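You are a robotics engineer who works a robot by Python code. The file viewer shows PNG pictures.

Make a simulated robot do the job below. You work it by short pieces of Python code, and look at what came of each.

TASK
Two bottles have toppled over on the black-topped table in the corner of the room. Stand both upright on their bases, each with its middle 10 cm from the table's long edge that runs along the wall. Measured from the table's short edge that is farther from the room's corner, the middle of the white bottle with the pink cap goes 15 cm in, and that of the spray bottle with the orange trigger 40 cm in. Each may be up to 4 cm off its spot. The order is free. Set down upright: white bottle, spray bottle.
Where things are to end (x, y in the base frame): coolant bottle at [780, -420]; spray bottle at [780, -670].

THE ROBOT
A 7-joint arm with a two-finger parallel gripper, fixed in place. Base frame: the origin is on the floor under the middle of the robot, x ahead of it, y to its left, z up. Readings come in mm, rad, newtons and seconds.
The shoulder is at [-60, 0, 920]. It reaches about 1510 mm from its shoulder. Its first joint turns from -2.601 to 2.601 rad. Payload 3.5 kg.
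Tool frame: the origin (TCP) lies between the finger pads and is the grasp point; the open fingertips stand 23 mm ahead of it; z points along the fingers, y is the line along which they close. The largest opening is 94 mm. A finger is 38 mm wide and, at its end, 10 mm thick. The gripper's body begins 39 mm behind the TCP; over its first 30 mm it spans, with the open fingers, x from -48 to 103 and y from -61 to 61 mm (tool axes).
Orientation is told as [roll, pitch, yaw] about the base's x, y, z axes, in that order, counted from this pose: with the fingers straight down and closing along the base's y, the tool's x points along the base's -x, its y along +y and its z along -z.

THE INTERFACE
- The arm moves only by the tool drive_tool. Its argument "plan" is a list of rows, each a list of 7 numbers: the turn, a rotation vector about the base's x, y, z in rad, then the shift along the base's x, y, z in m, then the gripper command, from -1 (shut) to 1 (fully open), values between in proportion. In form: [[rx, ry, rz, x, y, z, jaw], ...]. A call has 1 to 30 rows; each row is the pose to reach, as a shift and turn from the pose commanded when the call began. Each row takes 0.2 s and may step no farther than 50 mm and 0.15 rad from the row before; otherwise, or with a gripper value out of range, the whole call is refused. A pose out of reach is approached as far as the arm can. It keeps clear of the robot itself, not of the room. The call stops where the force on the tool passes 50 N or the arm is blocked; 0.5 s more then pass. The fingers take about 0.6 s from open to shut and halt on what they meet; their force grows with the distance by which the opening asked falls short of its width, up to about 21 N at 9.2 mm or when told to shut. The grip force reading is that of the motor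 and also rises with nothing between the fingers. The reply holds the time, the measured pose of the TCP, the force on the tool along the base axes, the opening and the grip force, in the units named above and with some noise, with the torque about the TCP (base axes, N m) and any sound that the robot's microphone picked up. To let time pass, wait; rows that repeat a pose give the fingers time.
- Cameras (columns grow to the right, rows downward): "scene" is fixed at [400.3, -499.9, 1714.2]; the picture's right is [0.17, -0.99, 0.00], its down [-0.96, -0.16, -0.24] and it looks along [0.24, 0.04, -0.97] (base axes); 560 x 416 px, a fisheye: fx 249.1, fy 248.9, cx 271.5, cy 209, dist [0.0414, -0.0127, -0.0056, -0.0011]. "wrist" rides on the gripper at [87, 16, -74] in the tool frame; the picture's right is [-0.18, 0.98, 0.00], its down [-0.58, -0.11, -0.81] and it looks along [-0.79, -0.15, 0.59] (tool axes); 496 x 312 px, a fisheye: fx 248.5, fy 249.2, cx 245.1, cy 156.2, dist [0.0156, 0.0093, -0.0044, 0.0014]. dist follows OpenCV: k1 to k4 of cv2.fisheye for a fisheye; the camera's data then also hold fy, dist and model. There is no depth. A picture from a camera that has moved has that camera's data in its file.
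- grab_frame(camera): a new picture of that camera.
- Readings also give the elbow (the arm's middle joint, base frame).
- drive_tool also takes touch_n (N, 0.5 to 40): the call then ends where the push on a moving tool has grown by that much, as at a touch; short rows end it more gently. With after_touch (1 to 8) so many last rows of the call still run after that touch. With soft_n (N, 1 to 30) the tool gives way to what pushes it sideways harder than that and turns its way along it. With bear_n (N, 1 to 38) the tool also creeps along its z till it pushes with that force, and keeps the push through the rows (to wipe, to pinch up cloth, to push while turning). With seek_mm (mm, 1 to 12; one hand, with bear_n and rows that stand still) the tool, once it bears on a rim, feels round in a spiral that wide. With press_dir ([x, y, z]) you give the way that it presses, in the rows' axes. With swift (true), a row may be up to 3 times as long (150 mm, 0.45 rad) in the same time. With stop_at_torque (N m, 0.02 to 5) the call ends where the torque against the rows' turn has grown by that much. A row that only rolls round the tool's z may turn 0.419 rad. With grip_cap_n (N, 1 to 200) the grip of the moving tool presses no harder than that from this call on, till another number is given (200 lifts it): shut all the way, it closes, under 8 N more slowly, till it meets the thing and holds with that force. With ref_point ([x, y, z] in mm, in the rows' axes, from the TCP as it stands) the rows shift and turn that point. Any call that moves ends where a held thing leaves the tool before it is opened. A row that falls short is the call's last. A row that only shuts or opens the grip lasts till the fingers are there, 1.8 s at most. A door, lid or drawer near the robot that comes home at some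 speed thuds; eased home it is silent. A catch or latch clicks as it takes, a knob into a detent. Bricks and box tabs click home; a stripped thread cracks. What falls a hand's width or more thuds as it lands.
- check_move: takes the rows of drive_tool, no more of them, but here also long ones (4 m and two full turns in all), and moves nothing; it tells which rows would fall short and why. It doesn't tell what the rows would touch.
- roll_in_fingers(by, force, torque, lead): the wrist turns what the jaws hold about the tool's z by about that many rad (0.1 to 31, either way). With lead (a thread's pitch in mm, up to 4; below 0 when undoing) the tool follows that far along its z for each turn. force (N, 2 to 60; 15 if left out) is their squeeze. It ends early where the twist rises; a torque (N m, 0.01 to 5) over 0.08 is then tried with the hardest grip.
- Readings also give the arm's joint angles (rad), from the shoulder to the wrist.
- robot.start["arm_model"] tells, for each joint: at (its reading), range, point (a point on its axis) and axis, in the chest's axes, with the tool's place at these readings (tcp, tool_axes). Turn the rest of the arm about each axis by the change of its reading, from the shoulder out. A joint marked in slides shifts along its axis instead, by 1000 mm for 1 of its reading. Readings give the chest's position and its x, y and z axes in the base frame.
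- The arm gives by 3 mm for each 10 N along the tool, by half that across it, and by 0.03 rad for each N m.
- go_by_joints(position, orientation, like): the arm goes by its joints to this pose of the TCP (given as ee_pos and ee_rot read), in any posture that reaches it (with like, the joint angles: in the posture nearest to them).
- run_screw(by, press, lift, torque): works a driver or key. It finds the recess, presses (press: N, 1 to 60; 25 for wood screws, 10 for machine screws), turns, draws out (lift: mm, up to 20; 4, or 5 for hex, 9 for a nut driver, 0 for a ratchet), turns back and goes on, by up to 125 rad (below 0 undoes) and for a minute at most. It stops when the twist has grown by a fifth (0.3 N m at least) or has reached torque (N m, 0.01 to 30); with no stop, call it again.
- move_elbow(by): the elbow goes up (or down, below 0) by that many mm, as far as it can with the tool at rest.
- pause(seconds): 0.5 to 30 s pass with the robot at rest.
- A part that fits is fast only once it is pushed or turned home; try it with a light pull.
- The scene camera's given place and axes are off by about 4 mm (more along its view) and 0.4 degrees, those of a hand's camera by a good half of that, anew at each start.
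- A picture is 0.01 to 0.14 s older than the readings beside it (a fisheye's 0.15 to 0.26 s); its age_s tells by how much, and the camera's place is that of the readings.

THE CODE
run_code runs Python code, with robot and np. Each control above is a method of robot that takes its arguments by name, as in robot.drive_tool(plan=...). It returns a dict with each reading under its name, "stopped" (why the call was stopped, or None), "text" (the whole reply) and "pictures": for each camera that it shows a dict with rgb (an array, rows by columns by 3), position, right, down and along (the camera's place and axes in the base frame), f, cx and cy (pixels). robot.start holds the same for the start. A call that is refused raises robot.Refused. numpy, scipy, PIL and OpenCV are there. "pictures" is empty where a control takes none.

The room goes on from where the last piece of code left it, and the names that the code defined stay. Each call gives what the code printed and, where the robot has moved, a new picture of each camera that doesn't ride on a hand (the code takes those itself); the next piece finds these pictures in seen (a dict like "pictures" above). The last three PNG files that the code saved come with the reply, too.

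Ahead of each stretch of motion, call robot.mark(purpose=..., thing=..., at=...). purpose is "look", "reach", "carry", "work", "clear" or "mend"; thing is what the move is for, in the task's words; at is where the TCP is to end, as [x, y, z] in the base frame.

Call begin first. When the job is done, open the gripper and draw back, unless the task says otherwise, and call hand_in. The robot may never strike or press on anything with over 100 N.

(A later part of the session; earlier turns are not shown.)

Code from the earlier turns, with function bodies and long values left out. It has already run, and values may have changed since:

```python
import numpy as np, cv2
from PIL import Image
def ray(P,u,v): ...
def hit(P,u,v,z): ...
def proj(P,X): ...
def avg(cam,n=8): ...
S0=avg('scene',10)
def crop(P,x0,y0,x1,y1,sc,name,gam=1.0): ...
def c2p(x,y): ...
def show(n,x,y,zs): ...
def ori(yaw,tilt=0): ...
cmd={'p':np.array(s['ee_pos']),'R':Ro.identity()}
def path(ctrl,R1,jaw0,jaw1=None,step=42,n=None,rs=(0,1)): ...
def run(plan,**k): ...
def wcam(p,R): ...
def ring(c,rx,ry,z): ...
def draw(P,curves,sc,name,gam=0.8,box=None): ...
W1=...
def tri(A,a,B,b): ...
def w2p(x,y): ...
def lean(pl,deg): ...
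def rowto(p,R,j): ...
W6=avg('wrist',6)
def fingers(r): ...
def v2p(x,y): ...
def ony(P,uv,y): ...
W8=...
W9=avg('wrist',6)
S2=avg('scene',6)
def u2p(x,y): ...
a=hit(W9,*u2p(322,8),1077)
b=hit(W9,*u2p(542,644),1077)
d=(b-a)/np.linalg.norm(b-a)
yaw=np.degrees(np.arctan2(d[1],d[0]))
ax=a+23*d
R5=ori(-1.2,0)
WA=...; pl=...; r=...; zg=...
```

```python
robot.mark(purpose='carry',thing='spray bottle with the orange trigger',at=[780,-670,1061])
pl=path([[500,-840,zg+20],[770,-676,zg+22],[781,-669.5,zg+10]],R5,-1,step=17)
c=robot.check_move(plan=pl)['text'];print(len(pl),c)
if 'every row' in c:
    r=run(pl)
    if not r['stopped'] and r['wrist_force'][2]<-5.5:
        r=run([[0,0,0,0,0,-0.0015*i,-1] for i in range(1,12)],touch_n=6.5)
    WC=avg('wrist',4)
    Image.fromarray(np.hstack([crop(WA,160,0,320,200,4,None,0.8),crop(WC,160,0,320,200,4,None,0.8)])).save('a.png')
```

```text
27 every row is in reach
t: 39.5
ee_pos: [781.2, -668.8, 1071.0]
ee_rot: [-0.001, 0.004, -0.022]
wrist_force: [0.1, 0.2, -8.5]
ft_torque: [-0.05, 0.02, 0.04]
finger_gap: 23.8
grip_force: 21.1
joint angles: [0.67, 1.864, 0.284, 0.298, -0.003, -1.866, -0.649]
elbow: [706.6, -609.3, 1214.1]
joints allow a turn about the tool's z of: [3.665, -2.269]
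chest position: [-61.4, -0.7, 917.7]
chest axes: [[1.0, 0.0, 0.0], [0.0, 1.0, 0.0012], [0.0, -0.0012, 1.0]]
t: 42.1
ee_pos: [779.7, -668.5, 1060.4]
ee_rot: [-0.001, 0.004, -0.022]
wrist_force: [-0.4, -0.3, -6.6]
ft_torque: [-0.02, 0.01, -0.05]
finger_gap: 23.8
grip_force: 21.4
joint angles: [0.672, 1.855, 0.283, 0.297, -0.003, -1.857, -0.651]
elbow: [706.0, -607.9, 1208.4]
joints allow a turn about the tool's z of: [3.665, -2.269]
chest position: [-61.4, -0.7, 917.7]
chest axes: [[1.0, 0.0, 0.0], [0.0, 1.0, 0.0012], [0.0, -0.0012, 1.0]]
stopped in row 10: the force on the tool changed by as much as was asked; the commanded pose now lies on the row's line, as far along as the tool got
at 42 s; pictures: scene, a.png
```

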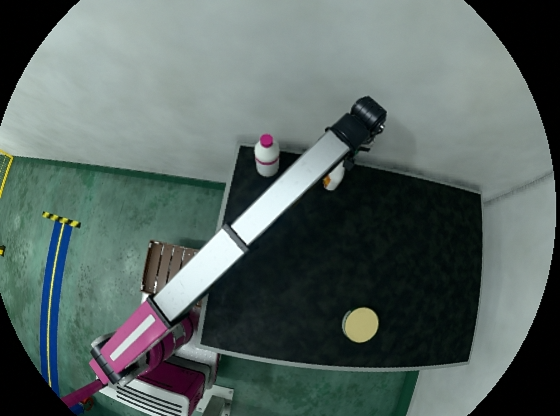

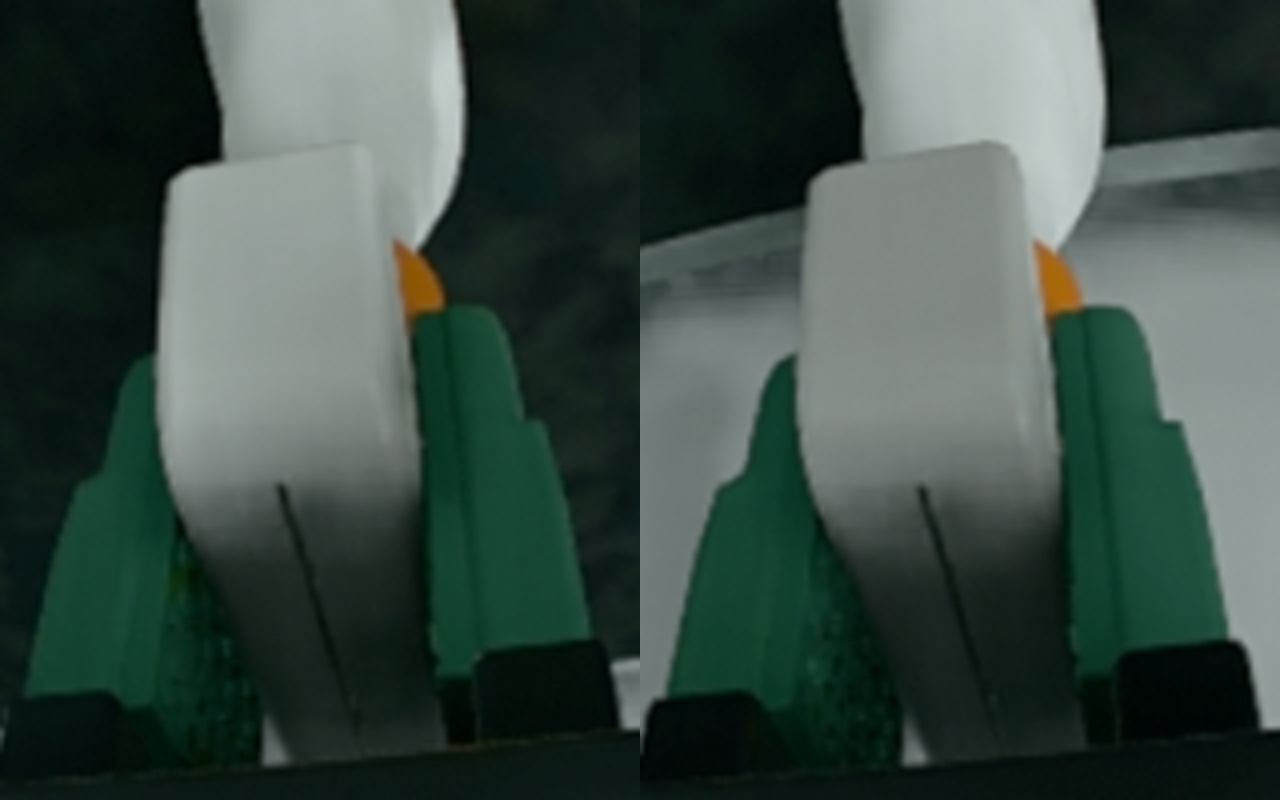

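```python
p0=cmd['p'].copy();pe=np.array([660,-770,1122.])
up=[[0,0,0,0,0,z/1000,1] for z in(0,8,24,44)]
cmd['p']=p0+[0,0,44]
rest=path([p0+[0,0,72],p0+[-15,-15,64],pe],cmd['R'],1,step=34)
cmd['p']=p0
pl=up+[q[:5]+[q[5]+0.044,1] for q in rest]
print(np.round(np.array(pl)[:,3:6]*1000))
c=robot.check_move(plan=pl)['text'];print(c)
if 'every row' in c:
    robot.mark(purpose='clear',thing='spray bottle with the orange trigger',at=pe.tolist())
    r=run(pl)
    S3=avg('scene',8);WD=avg('wrist',4)
    cur=[ring((780,-420),43,43,800),ring((780,-420),20,20,1025),ring((780,-670),54,29,800),np.array([[757,-670,1077],[823,-671,1077]])]
    draw(S3,cur,8,'a.png',0.8,(225,115,375,210))
    draw(WD,cur,2.5,'b.png',0.8)
    Image.fromarray(np.hstack([crop(S0,335,300,385,350,10,None,0.7),crop(S3,335,300,385,350,10,None,0.7)])).save('c.png')
```

```text
[[   0.    0.    0.]
 [   0.    0.    8.]
 [   0.    0.   24.]
 [   0.    0.   44.]
 [  -1.   -1.   53.]
 [ -11.  -10.   63.]
 [ -31.  -27.   65.]
 [ -55.  -47.   64.]
 [ -79.  -67.   63.]
 [ -99.  -84.   62.]
 [-113.  -96.   62.]
 [-120. -102.   62.]]
every row is in reach
t: 45.4
ee_pos: [661.0, -770.8, 1121.2]
ee_rot: [0.001, 0.002, -0.022]
wrist_force: [-0.2, 1.1, 0.2]
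ft_torque: [0.0, 0.0, -0.02]
finger_gap: 93.8
grip_force: 0.0
joint angles: [0.819, 1.913, 0.283, 0.297, -0.002, -1.915, -0.796]
elbow: [598.0, -700.8, 1259.2]
joints allow a turn about the tool's z of: [0.0, -2.094]
chest position: [-61.6, -0.6, 917.7]
chest axes: [[1.0, 0.0, 0.0003], [0.0, 1.0, 0.0011], [-0.0003, -0.0011, 1.0]]
at 45 s; pictures: scene, a.png, b.png, c.png
```

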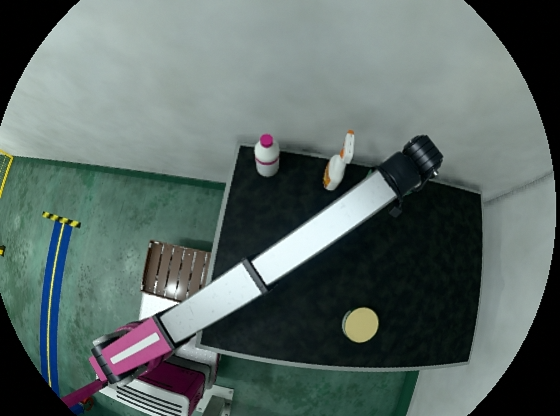

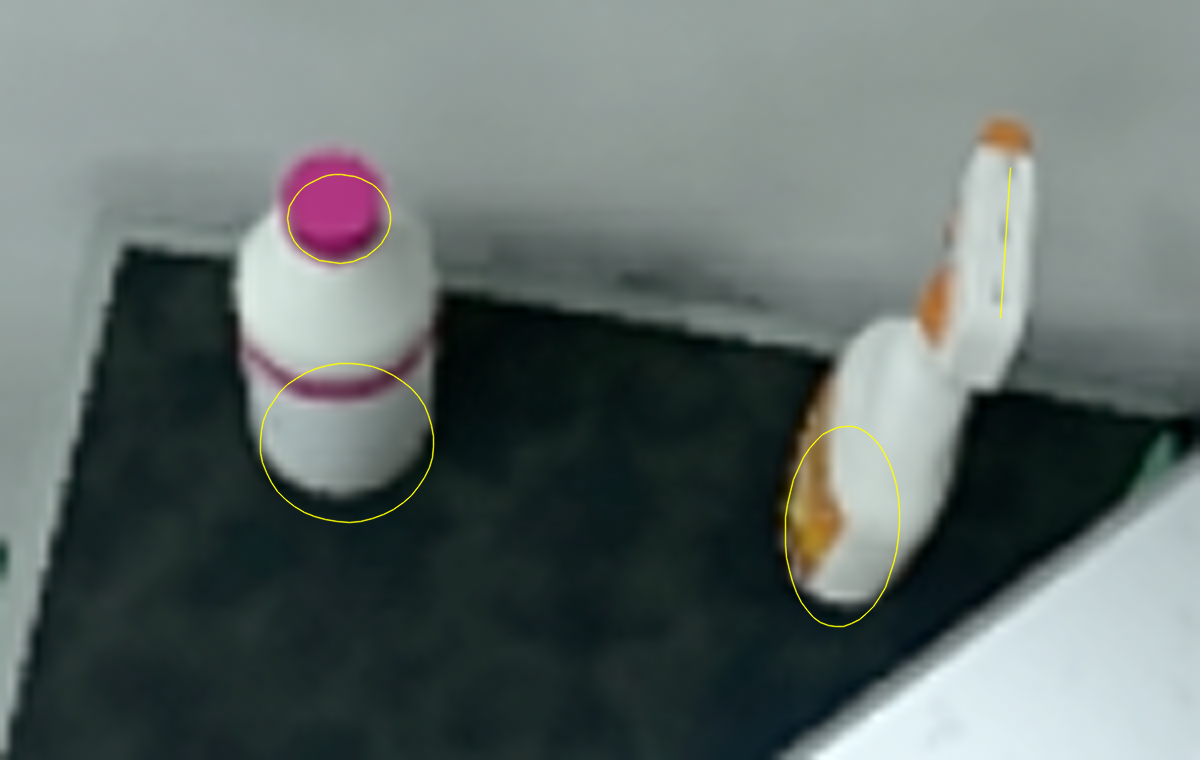

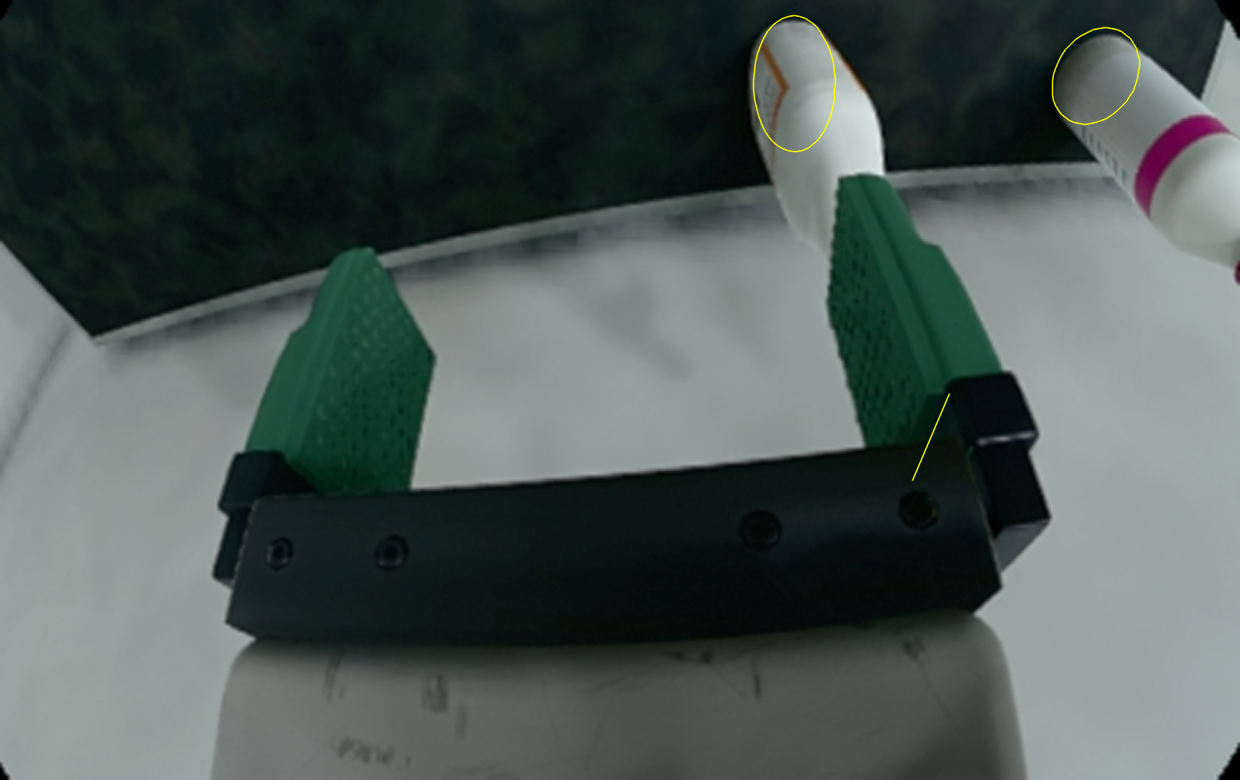

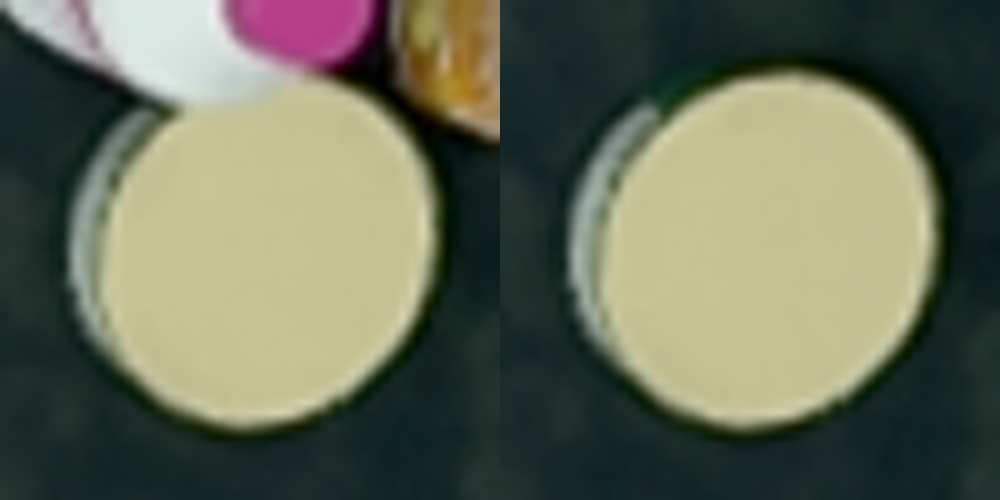

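```python
def e2p(x,y): return (225+x/8-.5,115+y/8-.5)
cn=hit(S3,*e2p(103,222),800);e2=hit(S3,*e2p(780,322),800)
wb=hit(S3,*e2p(332,195),1025);sb=hit(S3,*e2p(1000,250),1077)
print(cn.round(),e2.round())
for n,q in(('white',wb),('spray',sb)):print(n,q.round(),'from wall edge',round((cn[0]+e2[0])/2-q[0]),'from short edge',round(cn[1]-q[1]))
```

```text
[ 882. -273.  800.] [ 885. -627.  800.]
white [ 790. -416. 1025.] from wall edge 94 from short edge 143
spray [ 786. -669. 1077.] from wall edge 98 from short edge 396
at 45 s; pictures: none, as the robot has not moved
```

Request:
hand_in()

```text
Handed in.
```

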